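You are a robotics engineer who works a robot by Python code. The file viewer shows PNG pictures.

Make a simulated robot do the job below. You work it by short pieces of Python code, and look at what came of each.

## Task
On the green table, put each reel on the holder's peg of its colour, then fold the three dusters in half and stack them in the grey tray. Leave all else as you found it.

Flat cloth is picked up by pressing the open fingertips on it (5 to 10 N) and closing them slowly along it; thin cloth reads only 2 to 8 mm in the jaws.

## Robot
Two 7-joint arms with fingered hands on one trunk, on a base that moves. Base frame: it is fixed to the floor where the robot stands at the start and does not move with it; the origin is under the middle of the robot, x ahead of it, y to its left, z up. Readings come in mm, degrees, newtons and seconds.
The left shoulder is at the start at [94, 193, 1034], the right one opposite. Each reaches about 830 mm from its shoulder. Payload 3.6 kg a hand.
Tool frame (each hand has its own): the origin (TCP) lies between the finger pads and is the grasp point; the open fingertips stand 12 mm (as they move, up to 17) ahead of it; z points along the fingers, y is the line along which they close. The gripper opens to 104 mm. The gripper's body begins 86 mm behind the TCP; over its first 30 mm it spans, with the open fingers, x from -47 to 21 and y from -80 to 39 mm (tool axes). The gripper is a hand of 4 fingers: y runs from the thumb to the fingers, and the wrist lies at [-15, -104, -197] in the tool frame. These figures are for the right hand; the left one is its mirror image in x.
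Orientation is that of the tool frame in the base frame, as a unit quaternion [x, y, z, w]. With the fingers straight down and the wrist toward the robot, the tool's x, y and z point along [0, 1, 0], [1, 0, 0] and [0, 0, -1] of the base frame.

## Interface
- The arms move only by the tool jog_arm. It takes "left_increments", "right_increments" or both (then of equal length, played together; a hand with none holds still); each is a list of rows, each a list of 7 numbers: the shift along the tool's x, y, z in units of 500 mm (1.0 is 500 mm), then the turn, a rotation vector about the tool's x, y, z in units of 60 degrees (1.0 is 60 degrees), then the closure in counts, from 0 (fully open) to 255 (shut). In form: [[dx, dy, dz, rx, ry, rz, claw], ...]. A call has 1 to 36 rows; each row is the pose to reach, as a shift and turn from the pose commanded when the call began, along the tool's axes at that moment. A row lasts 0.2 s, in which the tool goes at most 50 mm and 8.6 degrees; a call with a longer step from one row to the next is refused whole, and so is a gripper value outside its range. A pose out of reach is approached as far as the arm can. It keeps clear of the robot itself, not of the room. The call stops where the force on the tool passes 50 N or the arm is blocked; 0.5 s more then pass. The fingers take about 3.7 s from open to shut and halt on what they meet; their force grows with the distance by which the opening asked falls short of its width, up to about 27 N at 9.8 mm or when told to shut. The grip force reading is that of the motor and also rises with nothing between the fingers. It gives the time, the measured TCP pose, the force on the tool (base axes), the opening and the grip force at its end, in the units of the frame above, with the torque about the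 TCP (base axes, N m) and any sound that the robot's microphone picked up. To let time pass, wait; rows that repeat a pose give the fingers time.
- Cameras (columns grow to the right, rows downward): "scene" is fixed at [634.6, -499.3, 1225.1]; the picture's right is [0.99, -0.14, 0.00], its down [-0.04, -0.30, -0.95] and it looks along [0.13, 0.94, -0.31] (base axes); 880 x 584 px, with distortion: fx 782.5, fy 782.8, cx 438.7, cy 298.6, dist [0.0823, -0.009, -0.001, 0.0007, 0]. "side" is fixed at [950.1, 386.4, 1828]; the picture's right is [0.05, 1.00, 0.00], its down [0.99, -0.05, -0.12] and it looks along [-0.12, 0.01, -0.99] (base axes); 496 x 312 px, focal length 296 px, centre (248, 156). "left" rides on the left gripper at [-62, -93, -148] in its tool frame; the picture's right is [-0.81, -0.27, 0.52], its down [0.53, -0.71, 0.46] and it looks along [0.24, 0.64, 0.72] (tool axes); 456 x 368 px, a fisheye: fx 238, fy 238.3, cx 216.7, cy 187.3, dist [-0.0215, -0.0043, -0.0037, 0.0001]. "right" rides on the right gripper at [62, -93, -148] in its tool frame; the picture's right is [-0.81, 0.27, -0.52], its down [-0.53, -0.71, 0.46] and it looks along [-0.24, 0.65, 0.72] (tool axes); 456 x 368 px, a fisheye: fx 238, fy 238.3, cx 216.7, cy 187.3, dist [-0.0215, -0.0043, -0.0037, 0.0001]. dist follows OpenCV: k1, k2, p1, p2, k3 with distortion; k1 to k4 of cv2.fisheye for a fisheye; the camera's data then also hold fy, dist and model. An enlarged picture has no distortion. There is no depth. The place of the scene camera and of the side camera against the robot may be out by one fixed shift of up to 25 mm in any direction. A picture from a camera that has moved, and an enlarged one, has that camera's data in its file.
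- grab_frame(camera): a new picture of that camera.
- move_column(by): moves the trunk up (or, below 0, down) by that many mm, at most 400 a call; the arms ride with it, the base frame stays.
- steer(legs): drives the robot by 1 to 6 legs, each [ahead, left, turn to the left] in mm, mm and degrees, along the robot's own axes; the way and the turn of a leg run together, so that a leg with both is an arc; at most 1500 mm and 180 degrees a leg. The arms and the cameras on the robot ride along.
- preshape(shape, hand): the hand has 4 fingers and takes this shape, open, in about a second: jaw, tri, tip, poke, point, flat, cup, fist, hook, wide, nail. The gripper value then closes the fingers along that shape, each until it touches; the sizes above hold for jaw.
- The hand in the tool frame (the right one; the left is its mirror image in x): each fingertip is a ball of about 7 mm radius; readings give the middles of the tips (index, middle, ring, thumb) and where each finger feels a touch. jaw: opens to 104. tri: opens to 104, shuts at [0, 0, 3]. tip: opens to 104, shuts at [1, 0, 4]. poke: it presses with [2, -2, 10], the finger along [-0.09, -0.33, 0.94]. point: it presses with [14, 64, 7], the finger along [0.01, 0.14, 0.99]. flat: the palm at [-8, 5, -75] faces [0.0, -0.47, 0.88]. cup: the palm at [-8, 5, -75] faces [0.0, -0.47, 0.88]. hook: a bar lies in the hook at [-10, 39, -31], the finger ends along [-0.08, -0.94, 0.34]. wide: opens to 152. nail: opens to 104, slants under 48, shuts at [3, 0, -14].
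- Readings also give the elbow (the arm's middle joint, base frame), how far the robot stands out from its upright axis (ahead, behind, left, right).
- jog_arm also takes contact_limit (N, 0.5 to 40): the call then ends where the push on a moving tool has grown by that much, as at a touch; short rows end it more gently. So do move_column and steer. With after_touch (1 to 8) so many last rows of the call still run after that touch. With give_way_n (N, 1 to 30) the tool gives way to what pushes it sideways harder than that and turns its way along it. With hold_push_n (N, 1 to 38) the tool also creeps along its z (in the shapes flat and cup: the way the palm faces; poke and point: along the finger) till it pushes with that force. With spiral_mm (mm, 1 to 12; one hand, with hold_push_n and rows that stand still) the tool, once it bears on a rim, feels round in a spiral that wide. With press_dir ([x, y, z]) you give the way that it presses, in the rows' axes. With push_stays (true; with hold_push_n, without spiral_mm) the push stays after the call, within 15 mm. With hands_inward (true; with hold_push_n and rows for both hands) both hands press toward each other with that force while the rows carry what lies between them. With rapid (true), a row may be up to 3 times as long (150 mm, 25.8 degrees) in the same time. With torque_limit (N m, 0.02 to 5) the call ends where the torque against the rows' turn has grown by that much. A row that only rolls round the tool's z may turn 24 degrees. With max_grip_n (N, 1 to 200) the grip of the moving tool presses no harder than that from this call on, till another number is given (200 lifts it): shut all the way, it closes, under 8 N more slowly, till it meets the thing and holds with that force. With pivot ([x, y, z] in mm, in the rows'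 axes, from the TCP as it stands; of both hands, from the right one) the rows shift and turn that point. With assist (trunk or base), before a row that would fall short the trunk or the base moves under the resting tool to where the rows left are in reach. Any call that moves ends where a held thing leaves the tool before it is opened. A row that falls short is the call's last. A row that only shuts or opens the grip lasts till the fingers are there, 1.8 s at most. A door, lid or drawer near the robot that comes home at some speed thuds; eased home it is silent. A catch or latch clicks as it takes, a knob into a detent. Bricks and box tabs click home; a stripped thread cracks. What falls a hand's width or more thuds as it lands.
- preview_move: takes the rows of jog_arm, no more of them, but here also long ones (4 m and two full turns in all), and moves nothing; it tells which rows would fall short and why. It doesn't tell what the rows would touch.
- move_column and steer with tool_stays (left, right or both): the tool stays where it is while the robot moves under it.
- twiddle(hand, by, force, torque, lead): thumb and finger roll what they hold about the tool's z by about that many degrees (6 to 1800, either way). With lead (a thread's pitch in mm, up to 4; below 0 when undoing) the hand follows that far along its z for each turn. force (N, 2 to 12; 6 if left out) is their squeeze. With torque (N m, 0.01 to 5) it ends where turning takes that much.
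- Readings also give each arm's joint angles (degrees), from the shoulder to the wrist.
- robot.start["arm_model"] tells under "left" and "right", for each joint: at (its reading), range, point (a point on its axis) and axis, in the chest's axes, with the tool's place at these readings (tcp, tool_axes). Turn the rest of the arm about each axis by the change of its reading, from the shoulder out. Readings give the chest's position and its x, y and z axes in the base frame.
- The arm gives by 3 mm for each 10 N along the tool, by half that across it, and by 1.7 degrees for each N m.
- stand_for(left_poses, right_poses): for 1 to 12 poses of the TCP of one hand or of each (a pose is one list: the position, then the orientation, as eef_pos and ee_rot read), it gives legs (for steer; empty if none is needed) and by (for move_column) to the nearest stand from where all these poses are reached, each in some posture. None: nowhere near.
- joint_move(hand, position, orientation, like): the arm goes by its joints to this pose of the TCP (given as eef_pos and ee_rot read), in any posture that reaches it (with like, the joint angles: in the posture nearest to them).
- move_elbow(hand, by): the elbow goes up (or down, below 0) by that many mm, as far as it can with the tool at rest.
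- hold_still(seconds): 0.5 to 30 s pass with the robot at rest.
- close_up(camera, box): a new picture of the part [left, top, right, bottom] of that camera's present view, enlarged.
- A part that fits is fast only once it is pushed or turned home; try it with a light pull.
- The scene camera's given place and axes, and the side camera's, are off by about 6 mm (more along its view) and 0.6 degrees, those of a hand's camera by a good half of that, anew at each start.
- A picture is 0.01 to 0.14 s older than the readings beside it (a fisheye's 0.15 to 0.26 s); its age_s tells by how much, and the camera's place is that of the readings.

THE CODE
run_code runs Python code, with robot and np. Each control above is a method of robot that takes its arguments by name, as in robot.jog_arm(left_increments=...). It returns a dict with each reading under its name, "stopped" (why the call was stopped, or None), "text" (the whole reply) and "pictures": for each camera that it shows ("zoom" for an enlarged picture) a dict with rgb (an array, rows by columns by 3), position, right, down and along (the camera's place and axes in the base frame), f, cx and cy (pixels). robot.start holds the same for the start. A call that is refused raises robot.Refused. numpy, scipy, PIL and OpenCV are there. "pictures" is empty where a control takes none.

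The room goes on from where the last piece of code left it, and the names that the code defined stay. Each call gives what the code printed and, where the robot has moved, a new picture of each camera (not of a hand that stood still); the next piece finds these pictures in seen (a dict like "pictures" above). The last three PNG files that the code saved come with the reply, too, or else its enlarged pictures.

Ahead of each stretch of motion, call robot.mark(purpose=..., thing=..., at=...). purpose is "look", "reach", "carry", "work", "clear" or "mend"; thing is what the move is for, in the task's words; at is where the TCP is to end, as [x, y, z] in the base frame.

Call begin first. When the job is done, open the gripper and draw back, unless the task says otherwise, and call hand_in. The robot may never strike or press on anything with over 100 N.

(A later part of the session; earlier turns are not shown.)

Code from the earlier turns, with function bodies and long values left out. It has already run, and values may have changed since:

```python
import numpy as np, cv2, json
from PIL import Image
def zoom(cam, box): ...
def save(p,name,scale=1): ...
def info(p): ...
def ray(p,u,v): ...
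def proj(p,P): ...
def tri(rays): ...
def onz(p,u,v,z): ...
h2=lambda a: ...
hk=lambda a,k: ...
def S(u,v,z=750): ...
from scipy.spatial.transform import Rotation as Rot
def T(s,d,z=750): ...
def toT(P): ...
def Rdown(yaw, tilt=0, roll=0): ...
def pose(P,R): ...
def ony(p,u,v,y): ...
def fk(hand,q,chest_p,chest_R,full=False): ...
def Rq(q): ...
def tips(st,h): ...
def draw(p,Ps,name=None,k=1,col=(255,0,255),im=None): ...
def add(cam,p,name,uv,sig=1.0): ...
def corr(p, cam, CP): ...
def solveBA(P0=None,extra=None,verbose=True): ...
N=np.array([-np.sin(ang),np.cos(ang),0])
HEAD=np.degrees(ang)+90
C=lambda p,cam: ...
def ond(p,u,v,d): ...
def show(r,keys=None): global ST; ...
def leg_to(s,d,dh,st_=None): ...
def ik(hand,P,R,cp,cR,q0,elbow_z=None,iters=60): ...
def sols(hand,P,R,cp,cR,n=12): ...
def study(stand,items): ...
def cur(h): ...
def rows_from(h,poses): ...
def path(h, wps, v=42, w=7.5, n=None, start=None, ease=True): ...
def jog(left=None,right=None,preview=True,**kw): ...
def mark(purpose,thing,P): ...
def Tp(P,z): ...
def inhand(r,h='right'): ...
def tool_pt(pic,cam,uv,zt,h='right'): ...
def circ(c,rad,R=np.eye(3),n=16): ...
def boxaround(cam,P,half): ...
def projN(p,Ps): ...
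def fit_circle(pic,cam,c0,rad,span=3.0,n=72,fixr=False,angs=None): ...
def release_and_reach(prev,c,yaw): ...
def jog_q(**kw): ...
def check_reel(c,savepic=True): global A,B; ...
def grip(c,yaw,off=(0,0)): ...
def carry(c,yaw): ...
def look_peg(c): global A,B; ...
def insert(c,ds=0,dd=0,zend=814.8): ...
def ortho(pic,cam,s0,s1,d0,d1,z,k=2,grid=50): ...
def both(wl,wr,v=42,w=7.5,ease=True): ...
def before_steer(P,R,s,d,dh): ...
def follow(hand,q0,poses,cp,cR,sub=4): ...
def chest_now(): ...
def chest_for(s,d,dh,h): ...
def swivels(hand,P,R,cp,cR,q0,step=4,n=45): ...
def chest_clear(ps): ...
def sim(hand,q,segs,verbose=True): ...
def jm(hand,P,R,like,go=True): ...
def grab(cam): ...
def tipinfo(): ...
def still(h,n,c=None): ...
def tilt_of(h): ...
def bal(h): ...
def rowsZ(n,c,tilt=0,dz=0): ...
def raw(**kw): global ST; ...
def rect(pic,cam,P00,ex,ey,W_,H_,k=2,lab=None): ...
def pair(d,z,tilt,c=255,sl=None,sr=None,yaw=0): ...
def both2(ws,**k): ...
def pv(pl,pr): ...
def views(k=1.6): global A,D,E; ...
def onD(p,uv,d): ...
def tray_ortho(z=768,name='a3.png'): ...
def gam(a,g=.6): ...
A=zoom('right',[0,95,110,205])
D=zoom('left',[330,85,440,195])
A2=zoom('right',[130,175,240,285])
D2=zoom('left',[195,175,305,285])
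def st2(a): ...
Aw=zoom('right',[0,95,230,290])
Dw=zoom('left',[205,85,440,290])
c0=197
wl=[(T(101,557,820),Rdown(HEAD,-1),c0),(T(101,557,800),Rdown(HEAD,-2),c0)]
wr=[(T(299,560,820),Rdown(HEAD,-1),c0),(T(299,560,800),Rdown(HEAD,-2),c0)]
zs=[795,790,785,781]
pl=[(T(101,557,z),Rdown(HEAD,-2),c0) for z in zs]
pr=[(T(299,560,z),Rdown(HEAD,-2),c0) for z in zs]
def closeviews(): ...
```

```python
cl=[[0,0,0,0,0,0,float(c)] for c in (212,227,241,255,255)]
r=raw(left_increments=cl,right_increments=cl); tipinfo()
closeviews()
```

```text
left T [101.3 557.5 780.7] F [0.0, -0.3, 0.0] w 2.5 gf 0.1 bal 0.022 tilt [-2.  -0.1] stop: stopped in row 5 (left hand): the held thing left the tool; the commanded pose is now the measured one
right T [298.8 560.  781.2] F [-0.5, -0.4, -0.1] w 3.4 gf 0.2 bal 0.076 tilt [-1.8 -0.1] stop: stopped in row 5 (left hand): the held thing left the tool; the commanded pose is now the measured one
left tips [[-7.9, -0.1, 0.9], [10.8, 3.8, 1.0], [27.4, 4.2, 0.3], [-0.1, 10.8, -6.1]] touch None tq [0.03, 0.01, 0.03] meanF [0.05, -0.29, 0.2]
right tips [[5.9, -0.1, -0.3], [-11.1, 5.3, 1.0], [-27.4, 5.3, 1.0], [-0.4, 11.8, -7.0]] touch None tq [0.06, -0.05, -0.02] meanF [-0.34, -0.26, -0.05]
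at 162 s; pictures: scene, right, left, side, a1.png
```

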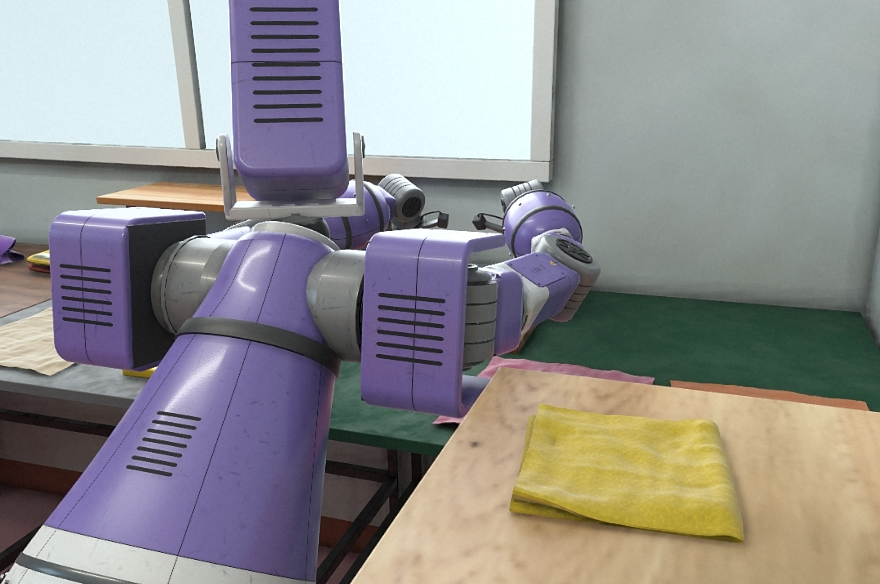

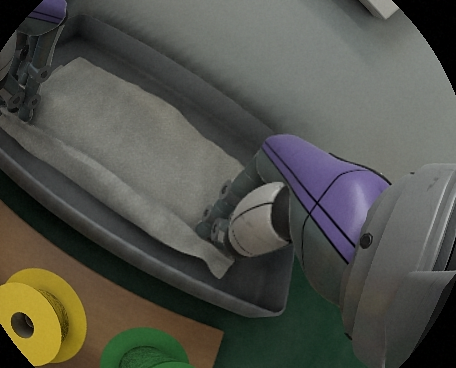

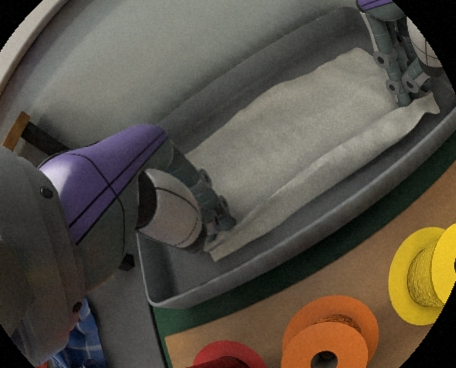

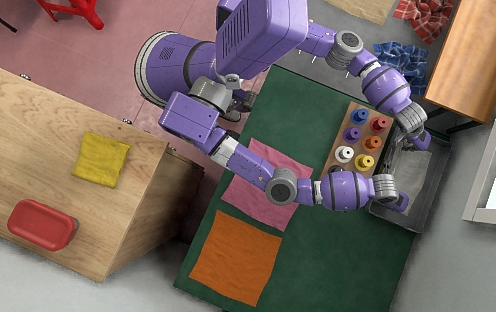

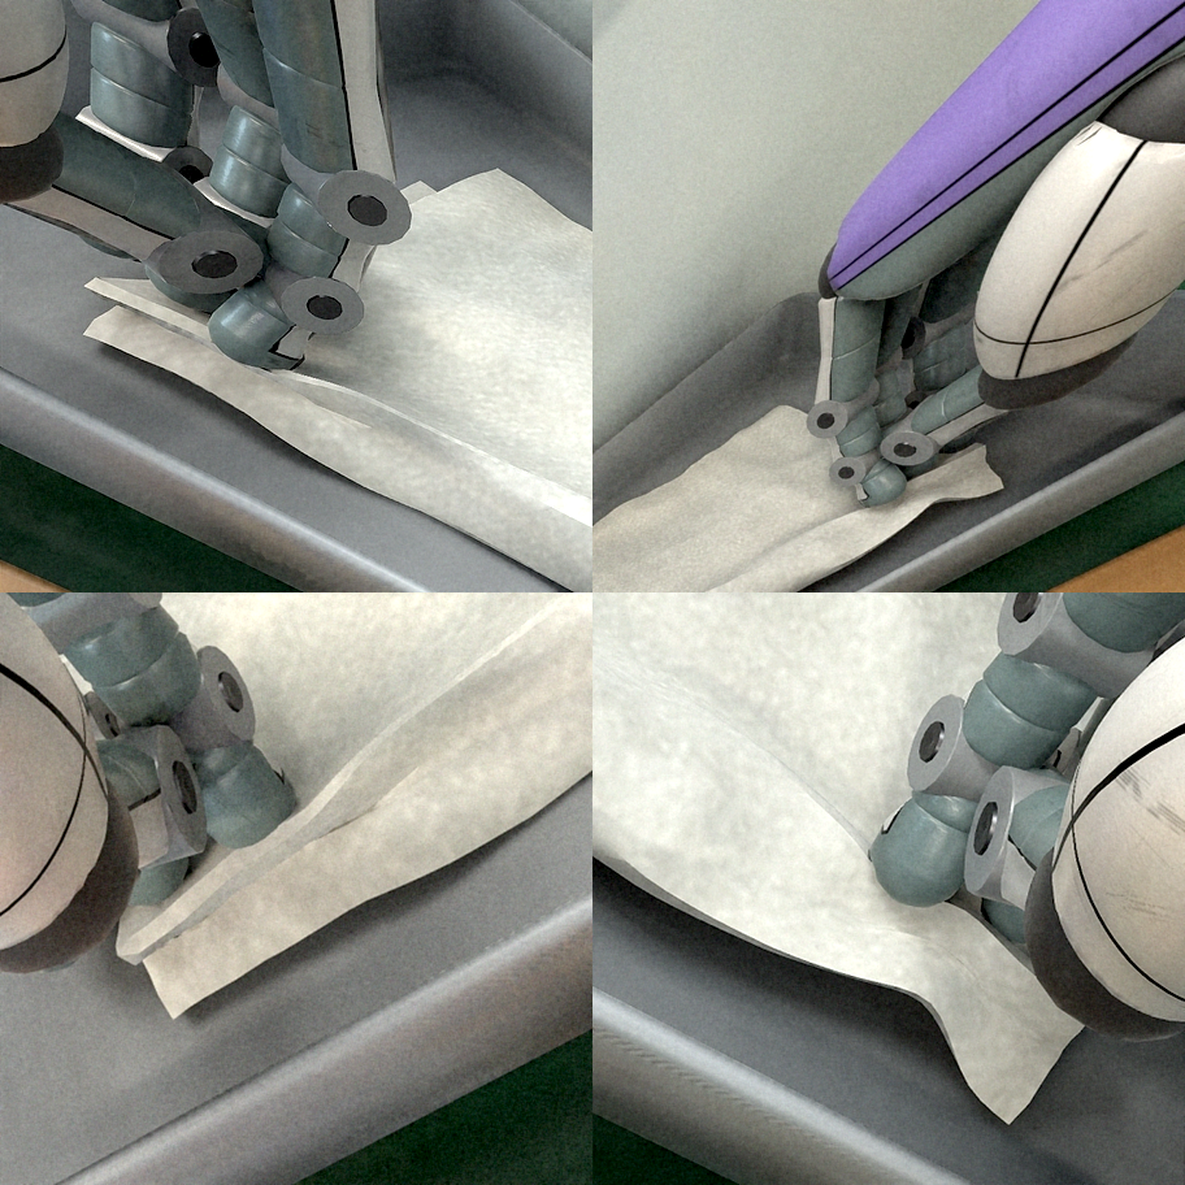

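```python
tray_ortho()
Aw=zoom('right',[0,40,260,300]); Dw=zoom('left',[190,30,456,290])
Image.fromarray(np.vstack([st2(ortho(Dw,'left',50,350,510,700,770,k=3,grid=20)),st2(ortho(Aw,'right',50,350,510,700,770,k=3,grid=20))])).save('a2.png')
print(ST['text'])
```

```text
clock: 161.2
left_eef_pos: [820.7, 967.8, 780.7]
left_ee_rot: [0.233, 0.972, -0.017, -0.003]
left_ft_force: [0.0, -0.3, 0.0]
left_mean force: [0.05, -0.29, 0.2]
left_wrist_torque: [0.03, 0.01, 0.03]
left_gripper_width: 2.5
left_gripper_force: 0.1
left_shape: jaw
left_fingertips: [[-7.9, -0.1, 0.9], [10.8, 3.8, 1.0], [27.4, 4.2, 0.3], [-0.1, 10.8, -6.1]]
left_joint angles: [121.4, 12.4, -67.4, 49.1, 50.2, -71.3, 36.0]
left_elbow: [525.0, 727.0, 940.0]
right_eef_pos: [997.8, 880.2, 781.2]
right_ee_rot: [0.234, 0.972, -0.015, -0.003]
right_ft_force: [-0.5, -0.4, -0.1]
right_mean force: [-0.34, -0.26, -0.05]
right_wrist_torque: [0.06, -0.05, -0.02]
right_gripper_width: 3.4
right_gripper_force: 0.2
right_shape: jaw
right_fingertips: [[5.9, -0.1, -0.3], [-11.1, 5.3, 1.0], [-27.4, 5.3, 1.0], [-0.4, 11.8, -7.0]]
right_joint angles: [119.3, 13.5, -60.7, 47.5, 47.6, -71.2, 28.6]
right_elbow: [942.0, 502.0, 932.0]
left joints allow a turn about the tool's z of: [40.0, -40.0]
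right joints allow a turn about the tool's z of: [40.0, -30.0]
trunk travel left (down, up): [-201.0, 335.0]
robot x, y, heading: [532.2, 246.9, 61.6]
stands out: [820.0, 300.0, 310.0, 320.0]
chest position: [577.8, 331.2, 985.1]
chest axes: [[0.365, 0.6813, -0.6345], [-0.8815, 0.4723, 0.0], [0.2997, 0.5593, 0.7729]]
stops so far: 1
stopped in row 5 (left hand): the held thing left the tool; the commanded pose is now the measured one
at 164 s; pictures: a3.png, a2.png
```

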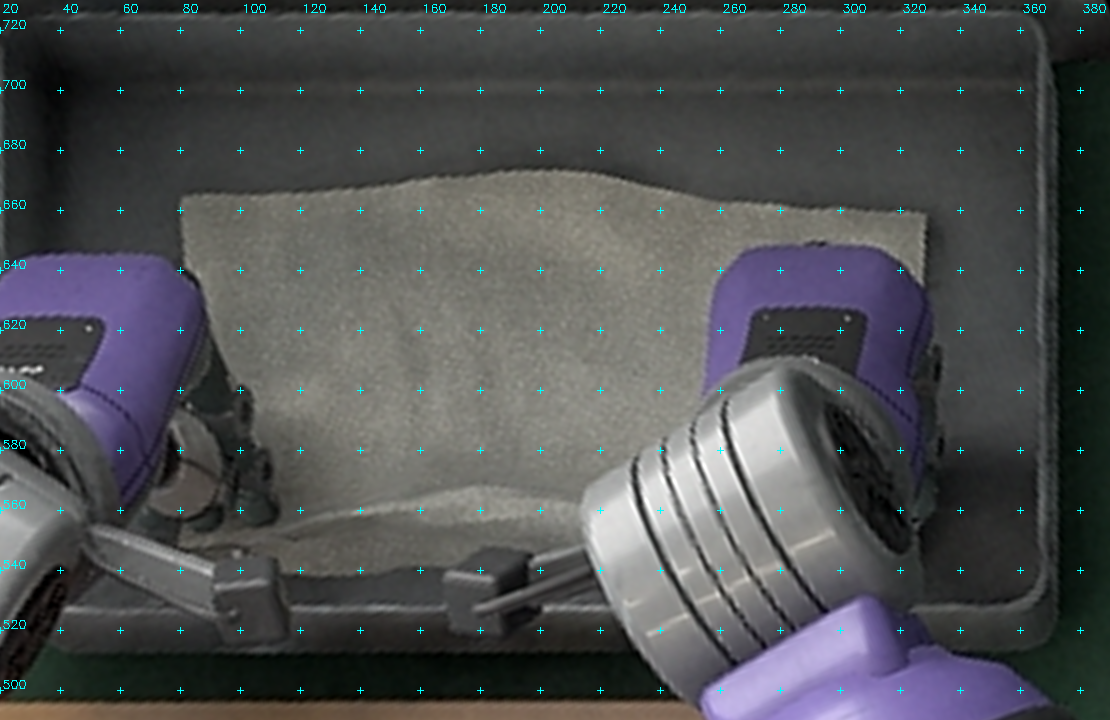

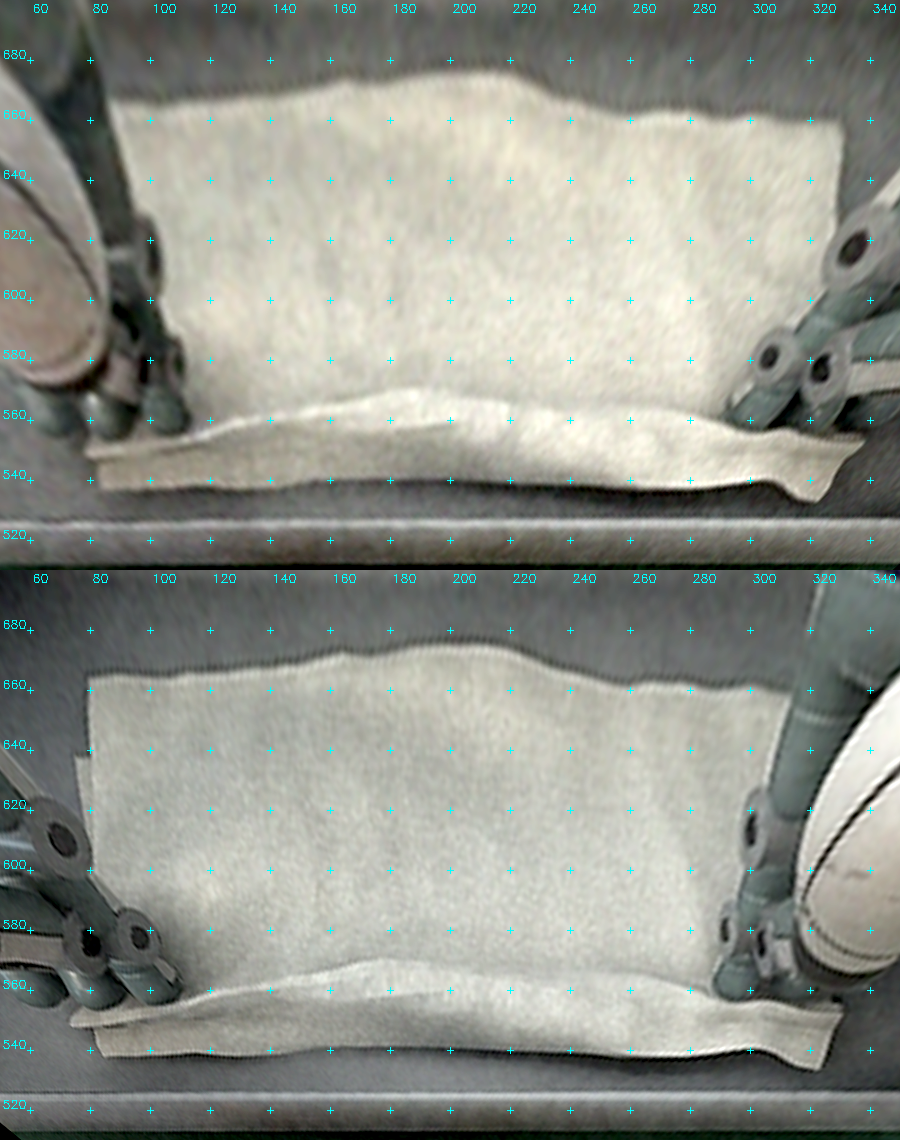

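```python
mark('mend','white duster',T(299,549,776))
def slide_rows(h,dd,n0=4,n=6,c=255):
    P,R=cur(h); return rows_from(h,[(P,R,c)]*n0+[(P+N*dd*(i+1)/n,R,c) for i in range(n)])
r=raw(left_increments=slide_rows('left',-18),right_increments=slide_rows('right',-11),hold_push_n=2); tipinfo()
def handorthos(z=770,name='a2.png'):
    Aw=zoom('right',[0,40,260,310]); Dw=zoom('left',[190,30,456,310])
    Image.fromarray(np.vstack([st2(ortho(Dw,'left',50,350,500,700,z,k=3,grid=20)),st2(ortho(Aw,'right',50,350,500,700,z,k=3,grid=20))])).save(name)
handorthos(); closeviews()
```

```text
left T [100.8 539.3 778.2] F [0.2, 0.2, 1.7] w 0.0 gf 27.2 bal 0.031 tilt [-1.9  0. ] stop: None
right T [299.  548.8 777.1] F [-0.2, 0.2, 1.8] w 0.0 gf 26.8 bal 0.081 tilt [-1.7 -0.2] stop: None
left tips [[-7.4, 1.2, 4.2], [12.1, 0.1, 4.3], [27.7, -1.7, 0.4], [1.4, 12.7, -2.6]] touch None tq [0.04, 0.01, 0.01] meanF None
right tips [[7.3, -0.8, 2.6], [-11.6, 0.0, 4.5], [-28.7, -0.3, 0.7], [-2.8, 10.8, -2.5]] touch None tq [0.04, -0.1, -0.03] meanF None
at 168 s; pictures: scene, right, left, side, a2.png, a1.png
```

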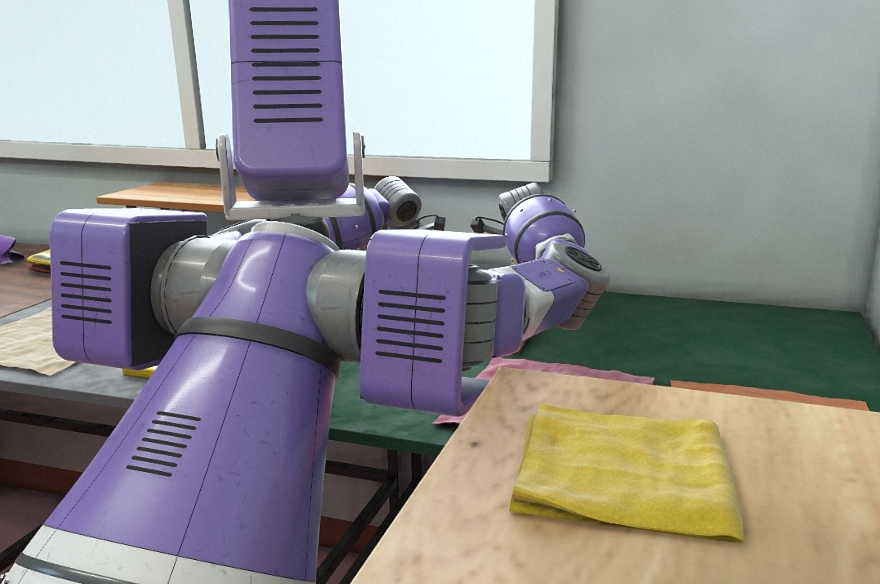

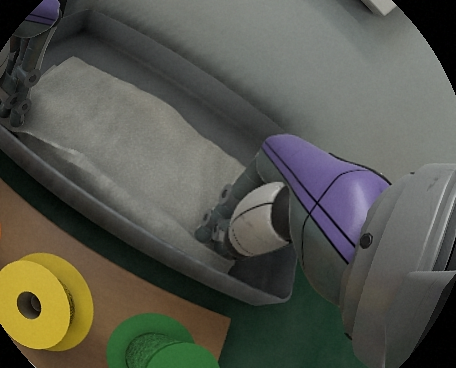

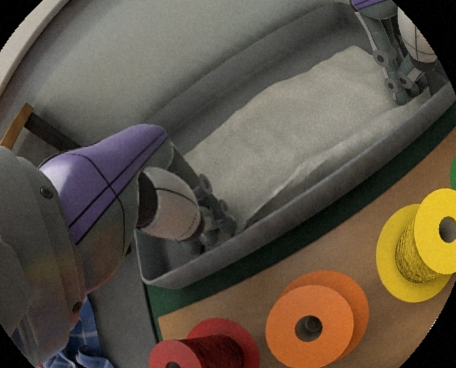

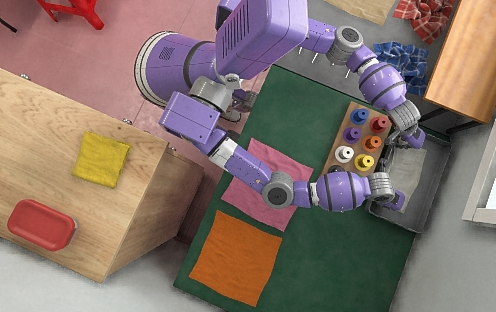

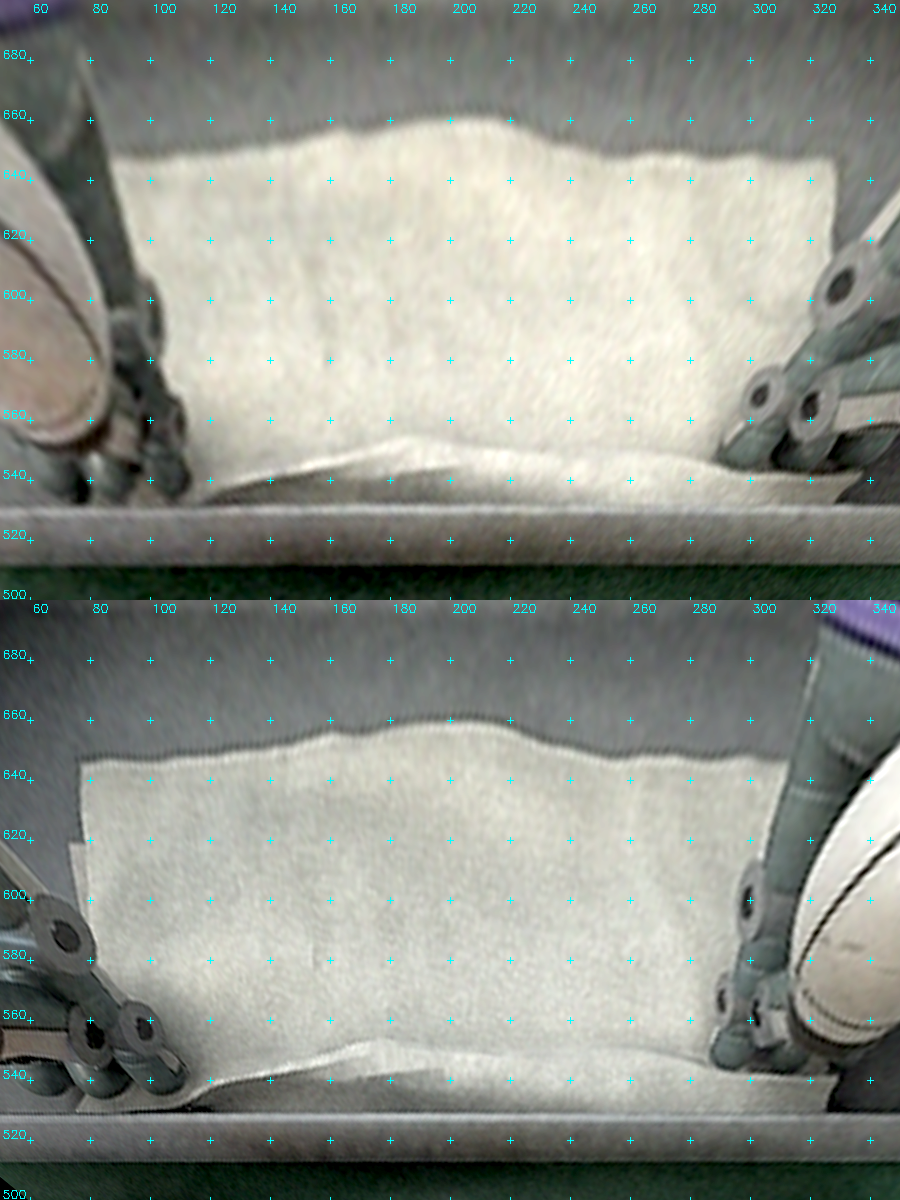

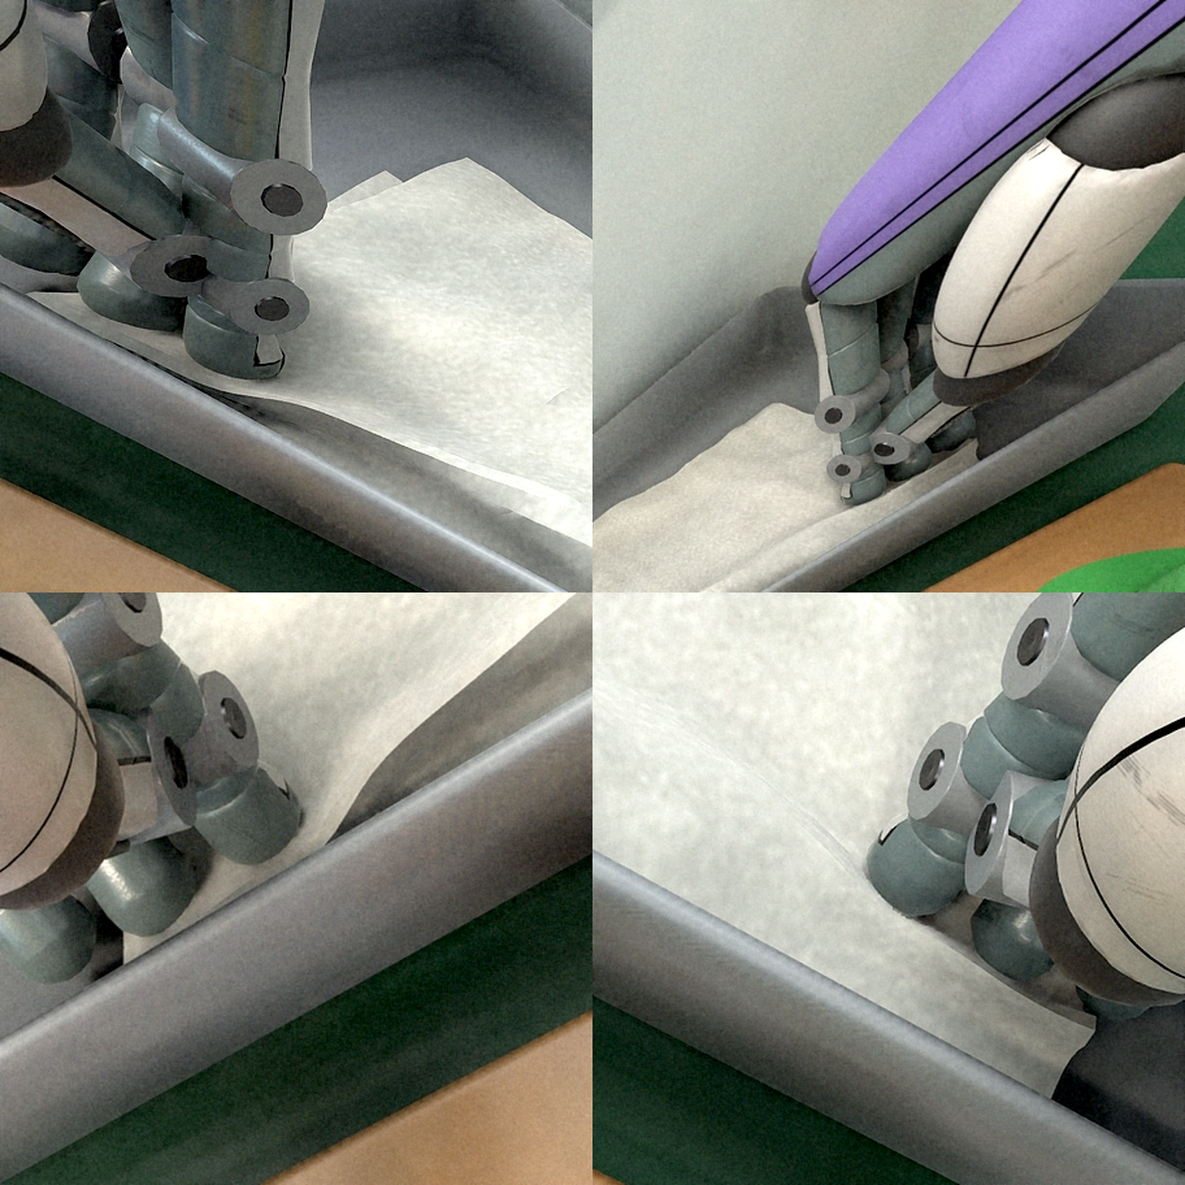

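```python
mark('mend','white duster',T(299,578,777))
def slide2(h,dd,tilt,n=8,c=255):
    P,R=cur(h); t0=tilt_of(h)[0]
    return rows_from(h,[(P+N*dd*(i+1)/n,R@Rot.from_euler('x',-(tilt-t0)*(i+1)/n,degrees=True).as_matrix(),c) for i in range(n)])
a=dict(left_increments=slide2('left',33,6),right_increments=slide2('right',28,6))
print(robot.preview_move(**a)['text'].split('\n')[0])
r=raw(**a,hold_push_n=2); tipinfo()
handorthos(); closeviews()
```

```text
every row is in reach
left T [101.2 572.2 778.3] F [-0.1, -0.7, 1.4] w 0.0 gf 27.2 bal 0.057 tilt [ 5.8 -0. ] stop: None
right T [298.8 576.5 777.5] F [-0.7, -0.4, 2.0] w 0.0 gf 26.2 bal 0.036 tilt [ 6.1 -0.3] stop: None
left tips [[-7.1, 0.7, 3.4], [12.1, 0.1, 4.3], [27.7, -1.7, 0.4], [1.4, 12.7, -2.6]] touch None tq [0.08, 0.03, 0.05] meanF None
right tips [[7.3, -0.8, 2.6], [-10.6, 0.1, 4.1], [-28.7, -0.3, 0.7], [-0.7, 10.2, -2.5]] touch None tq [0.02, -0.04, -0.02] meanF None
at 172 s; pictures: scene, right, left, side, a2.png, a1.png
```

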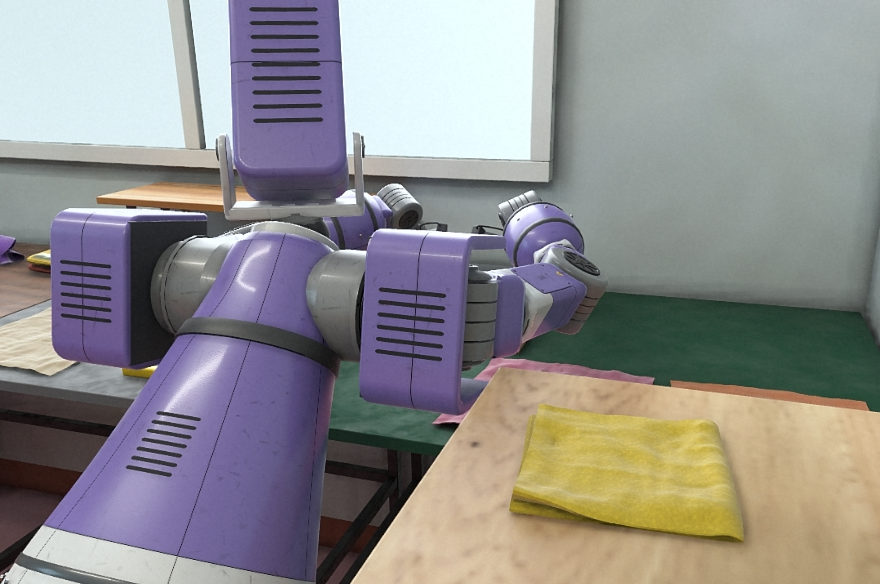

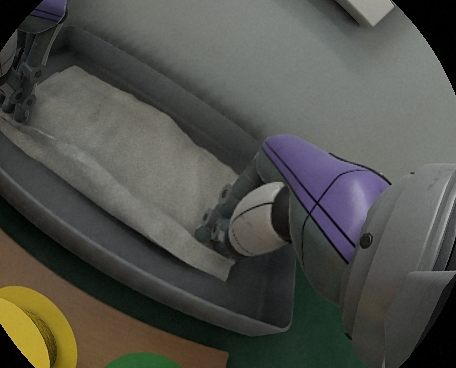

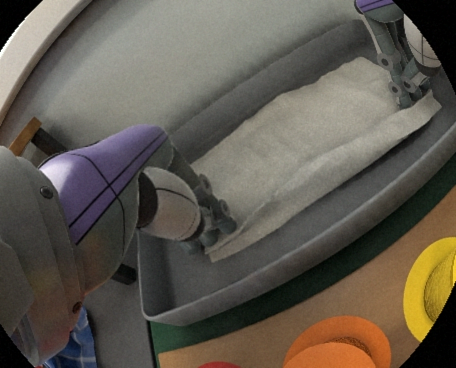

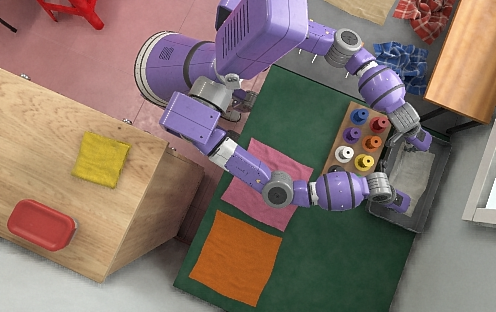

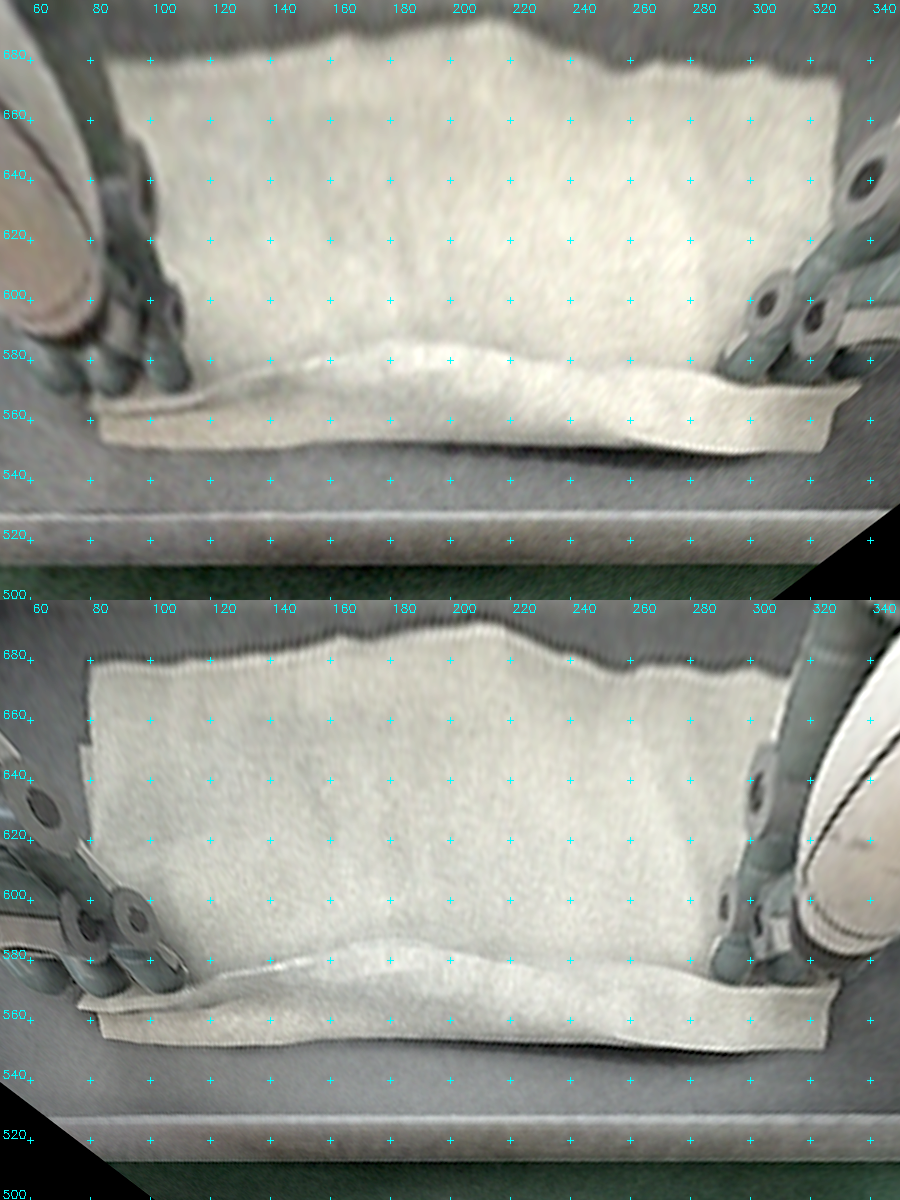

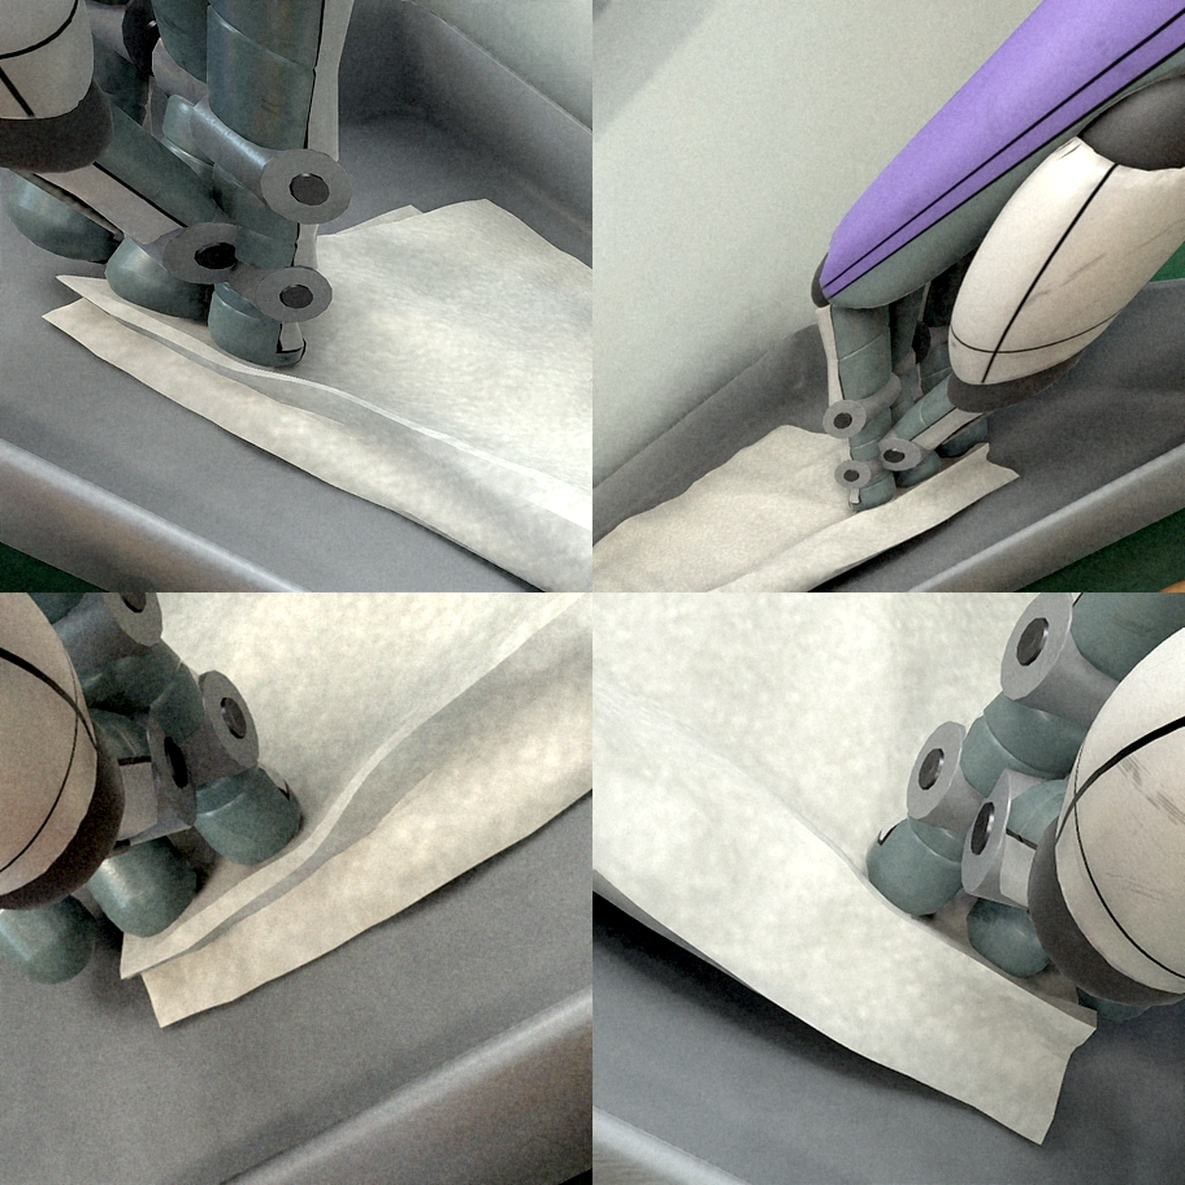

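```python
mark('mend','white duster',T(299,571,778))
c0=205
pl=[(T(101,572,786),Rdown(HEAD,7),255),(T(101,572,797),Rdown(HEAD,7),255),(T(103,571,803),Rdown(HEAD,7),c0),(T(103,571,803),Rdown(HEAD,7),c0)]
pr=[(T(299,576,786),Rdown(HEAD,7),255),(T(299,576,797),Rdown(HEAD,7),255),(T(299,572,803),Rdown(HEAD,7),c0),(T(299,572,803),Rdown(HEAD,7),c0)]
jog_q(left=pl,right=pr); tipinfo()
handorthos(); closeviews()
```

```text
left T [103.2 571.1 802.3] F [-0.2, -0.2, -0.4] w 13.9 gf 0.0 elb [-71. 206. 934.] stop: None []
right T [298.9 572.5 802.4] F [0.0, -0.4, -0.3] w 11.2 gf 0.1 elb [440. 193. 924.] stop: None []
left tips [[-8.7, 13.3, 3.0], [11.7, 14.1, 3.1], [27.9, 18.1, -0.2], [2.2, -7.8, 1.3]] touch None tq [0.05, -0.03, -0.02] meanF None
right tips [[7.2, 4.6, 0.1], [-11.4, 8.4, 0.5], [-27.8, 17.1, 0.5], [-1.7, 9.9, -6.7]] touch None tq [0.07, -0.01, 0.01] meanF None
at 174 s; pictures: scene, right, left, side, a2.png, a1.png
```

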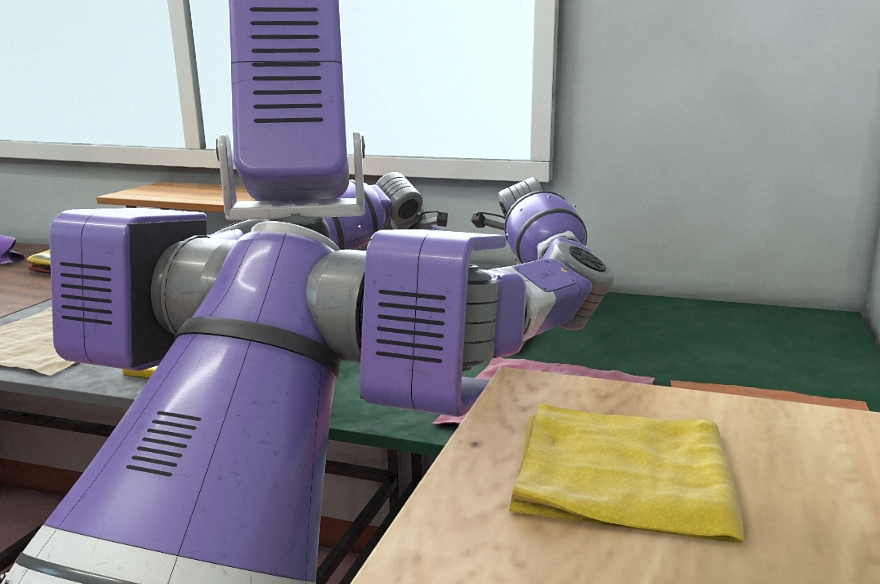

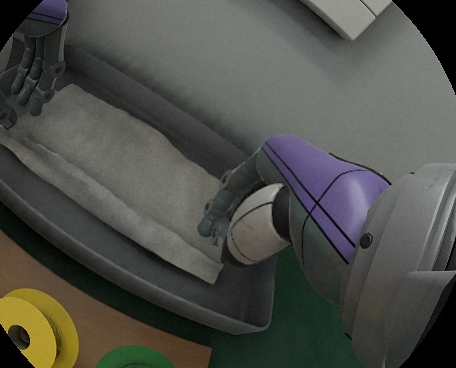

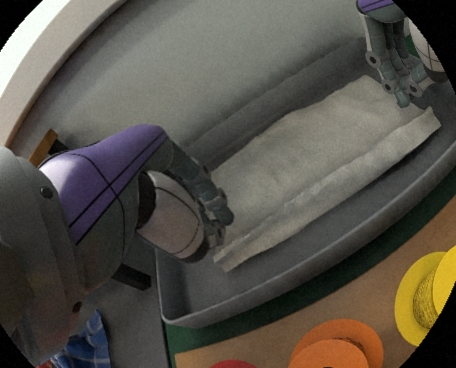

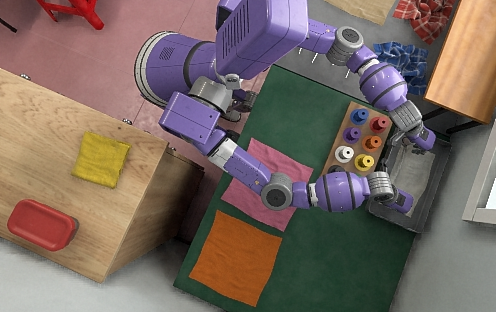

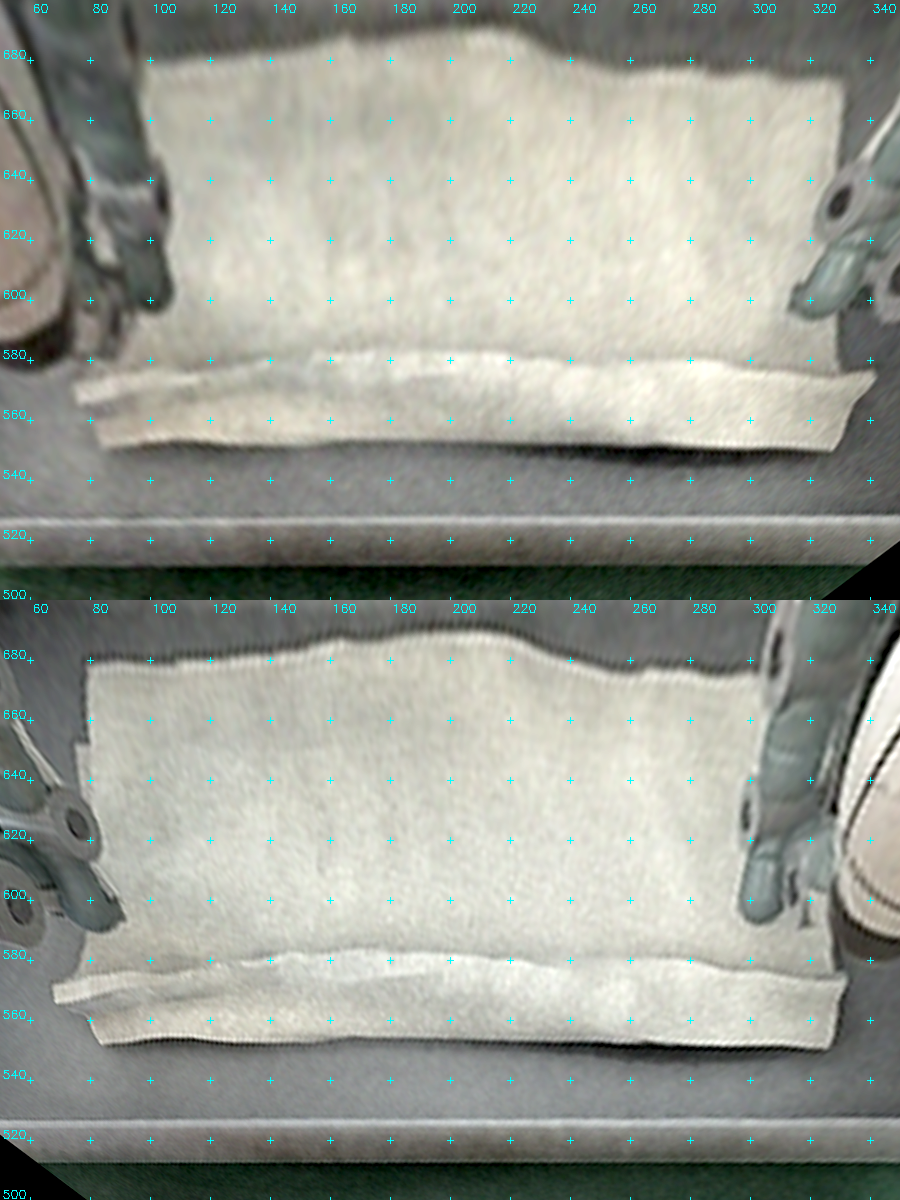

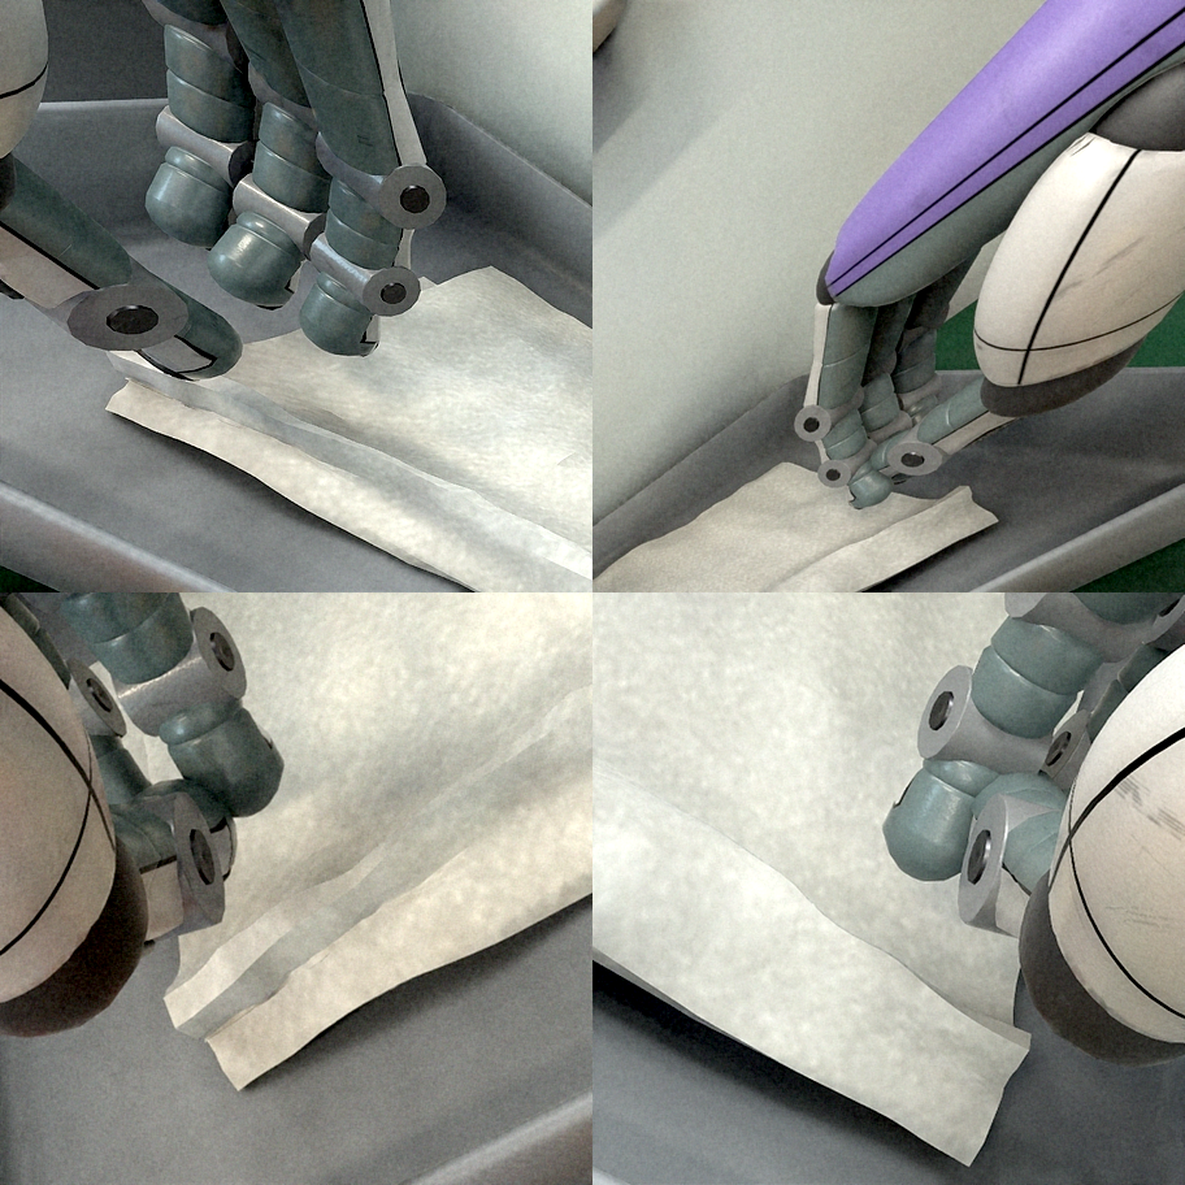

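```python
R7=Rdown(HEAD,7)
jog_q(left=still('left',1,175),right=still('right',1,175)); tipinfo()
if ST['right_fingertips'][3][1]<-15 and ST['left_fingertips'][3][1]<-15:
    c0=211
    pl=[(T(103,568,800),R7,c0),(T(103,567,797),R7,c0),(T(103,567,797),R7,c0)]+[(T(103,567,z),R7,c0) for z in (792,787,782,777.6)]
    pr=[(T(299,568,800),R7,c0),(T(299,567,797),R7,c0),(T(299,567,797),R7,c0)]+[(T(299,567,z),R7,c0) for z in (792,787,782,777.2)]
    jog_q(left=pl,right=pr,contact_limit=2.5); tipinfo()
closeviews()
```

```text
left T [103.1 571.1 802.2] F [-0.2, -0.2, -0.3] w 32.5 gf 0.2 elb [-71. 206. 934.] stop: None []
right T [298.8 572.5 802.3] F [0.1, -0.4, -0.2] w 32.5 gf 0.1 elb [439. 193. 924.] stop: None []
left tips [[-5.3, 22.6, 3.8], [10.7, 22.9, 4.3], [26.1, 24.3, 0.1], [0.6, -24.1, 3.7]] touch None tq [0.05, -0.04, -0.02] meanF [-0.17, -0.13, -0.35]
right tips [[6.2, 22.6, 4.3], [-11.2, 23.6, 4.1], [-28.5, 23.9, -0.8], [-1.5, -23.6, 3.0]] touch None tq [0.06, 0.01, 0.02] meanF [0.0, -0.29, -0.19]
left T [102.7 567.1 779. ] F [-0.1, 0.0, 0.3] w 18.6 gf 0.1 elb [-75. 203. 920.] stop: stopped in row 7 (right hand): the force on the tool changed by as much as was asked; the commanded pose now lies on the row's line, as far along as the tool got []
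right T [298.9 567.1 779. ] F [-0.2, 0.0, 0.5] w 16.1 gf 0.1 elb [448. 188. 908.] stop: stopped in row 7 (right hand): the force on the tool changed by as much as was asked; the commanded pose now lies on the row's line, as far along as the tool got []
left tips [[-5.9, 16.5, 4.2], [11.6, 16.0, 4.1], [27.9, 16.5, -0.1], [-0.1, -16.6, 3.0]] touch None tq [-0.02, -0.01, -0.01] meanF None
right tips [[5.8, 16.1, 4.0], [-10.3, 16.1, 3.6], [-28.2, 17.4, -0.1], [0.4, -17.0, 3.0]] touch [None, None, None, [3.9, -20.6, 12.8]] tq [0.0, 0.01, -0.01] meanF None
at 177 s; pictures: scene, right, left, side, a1.png
```

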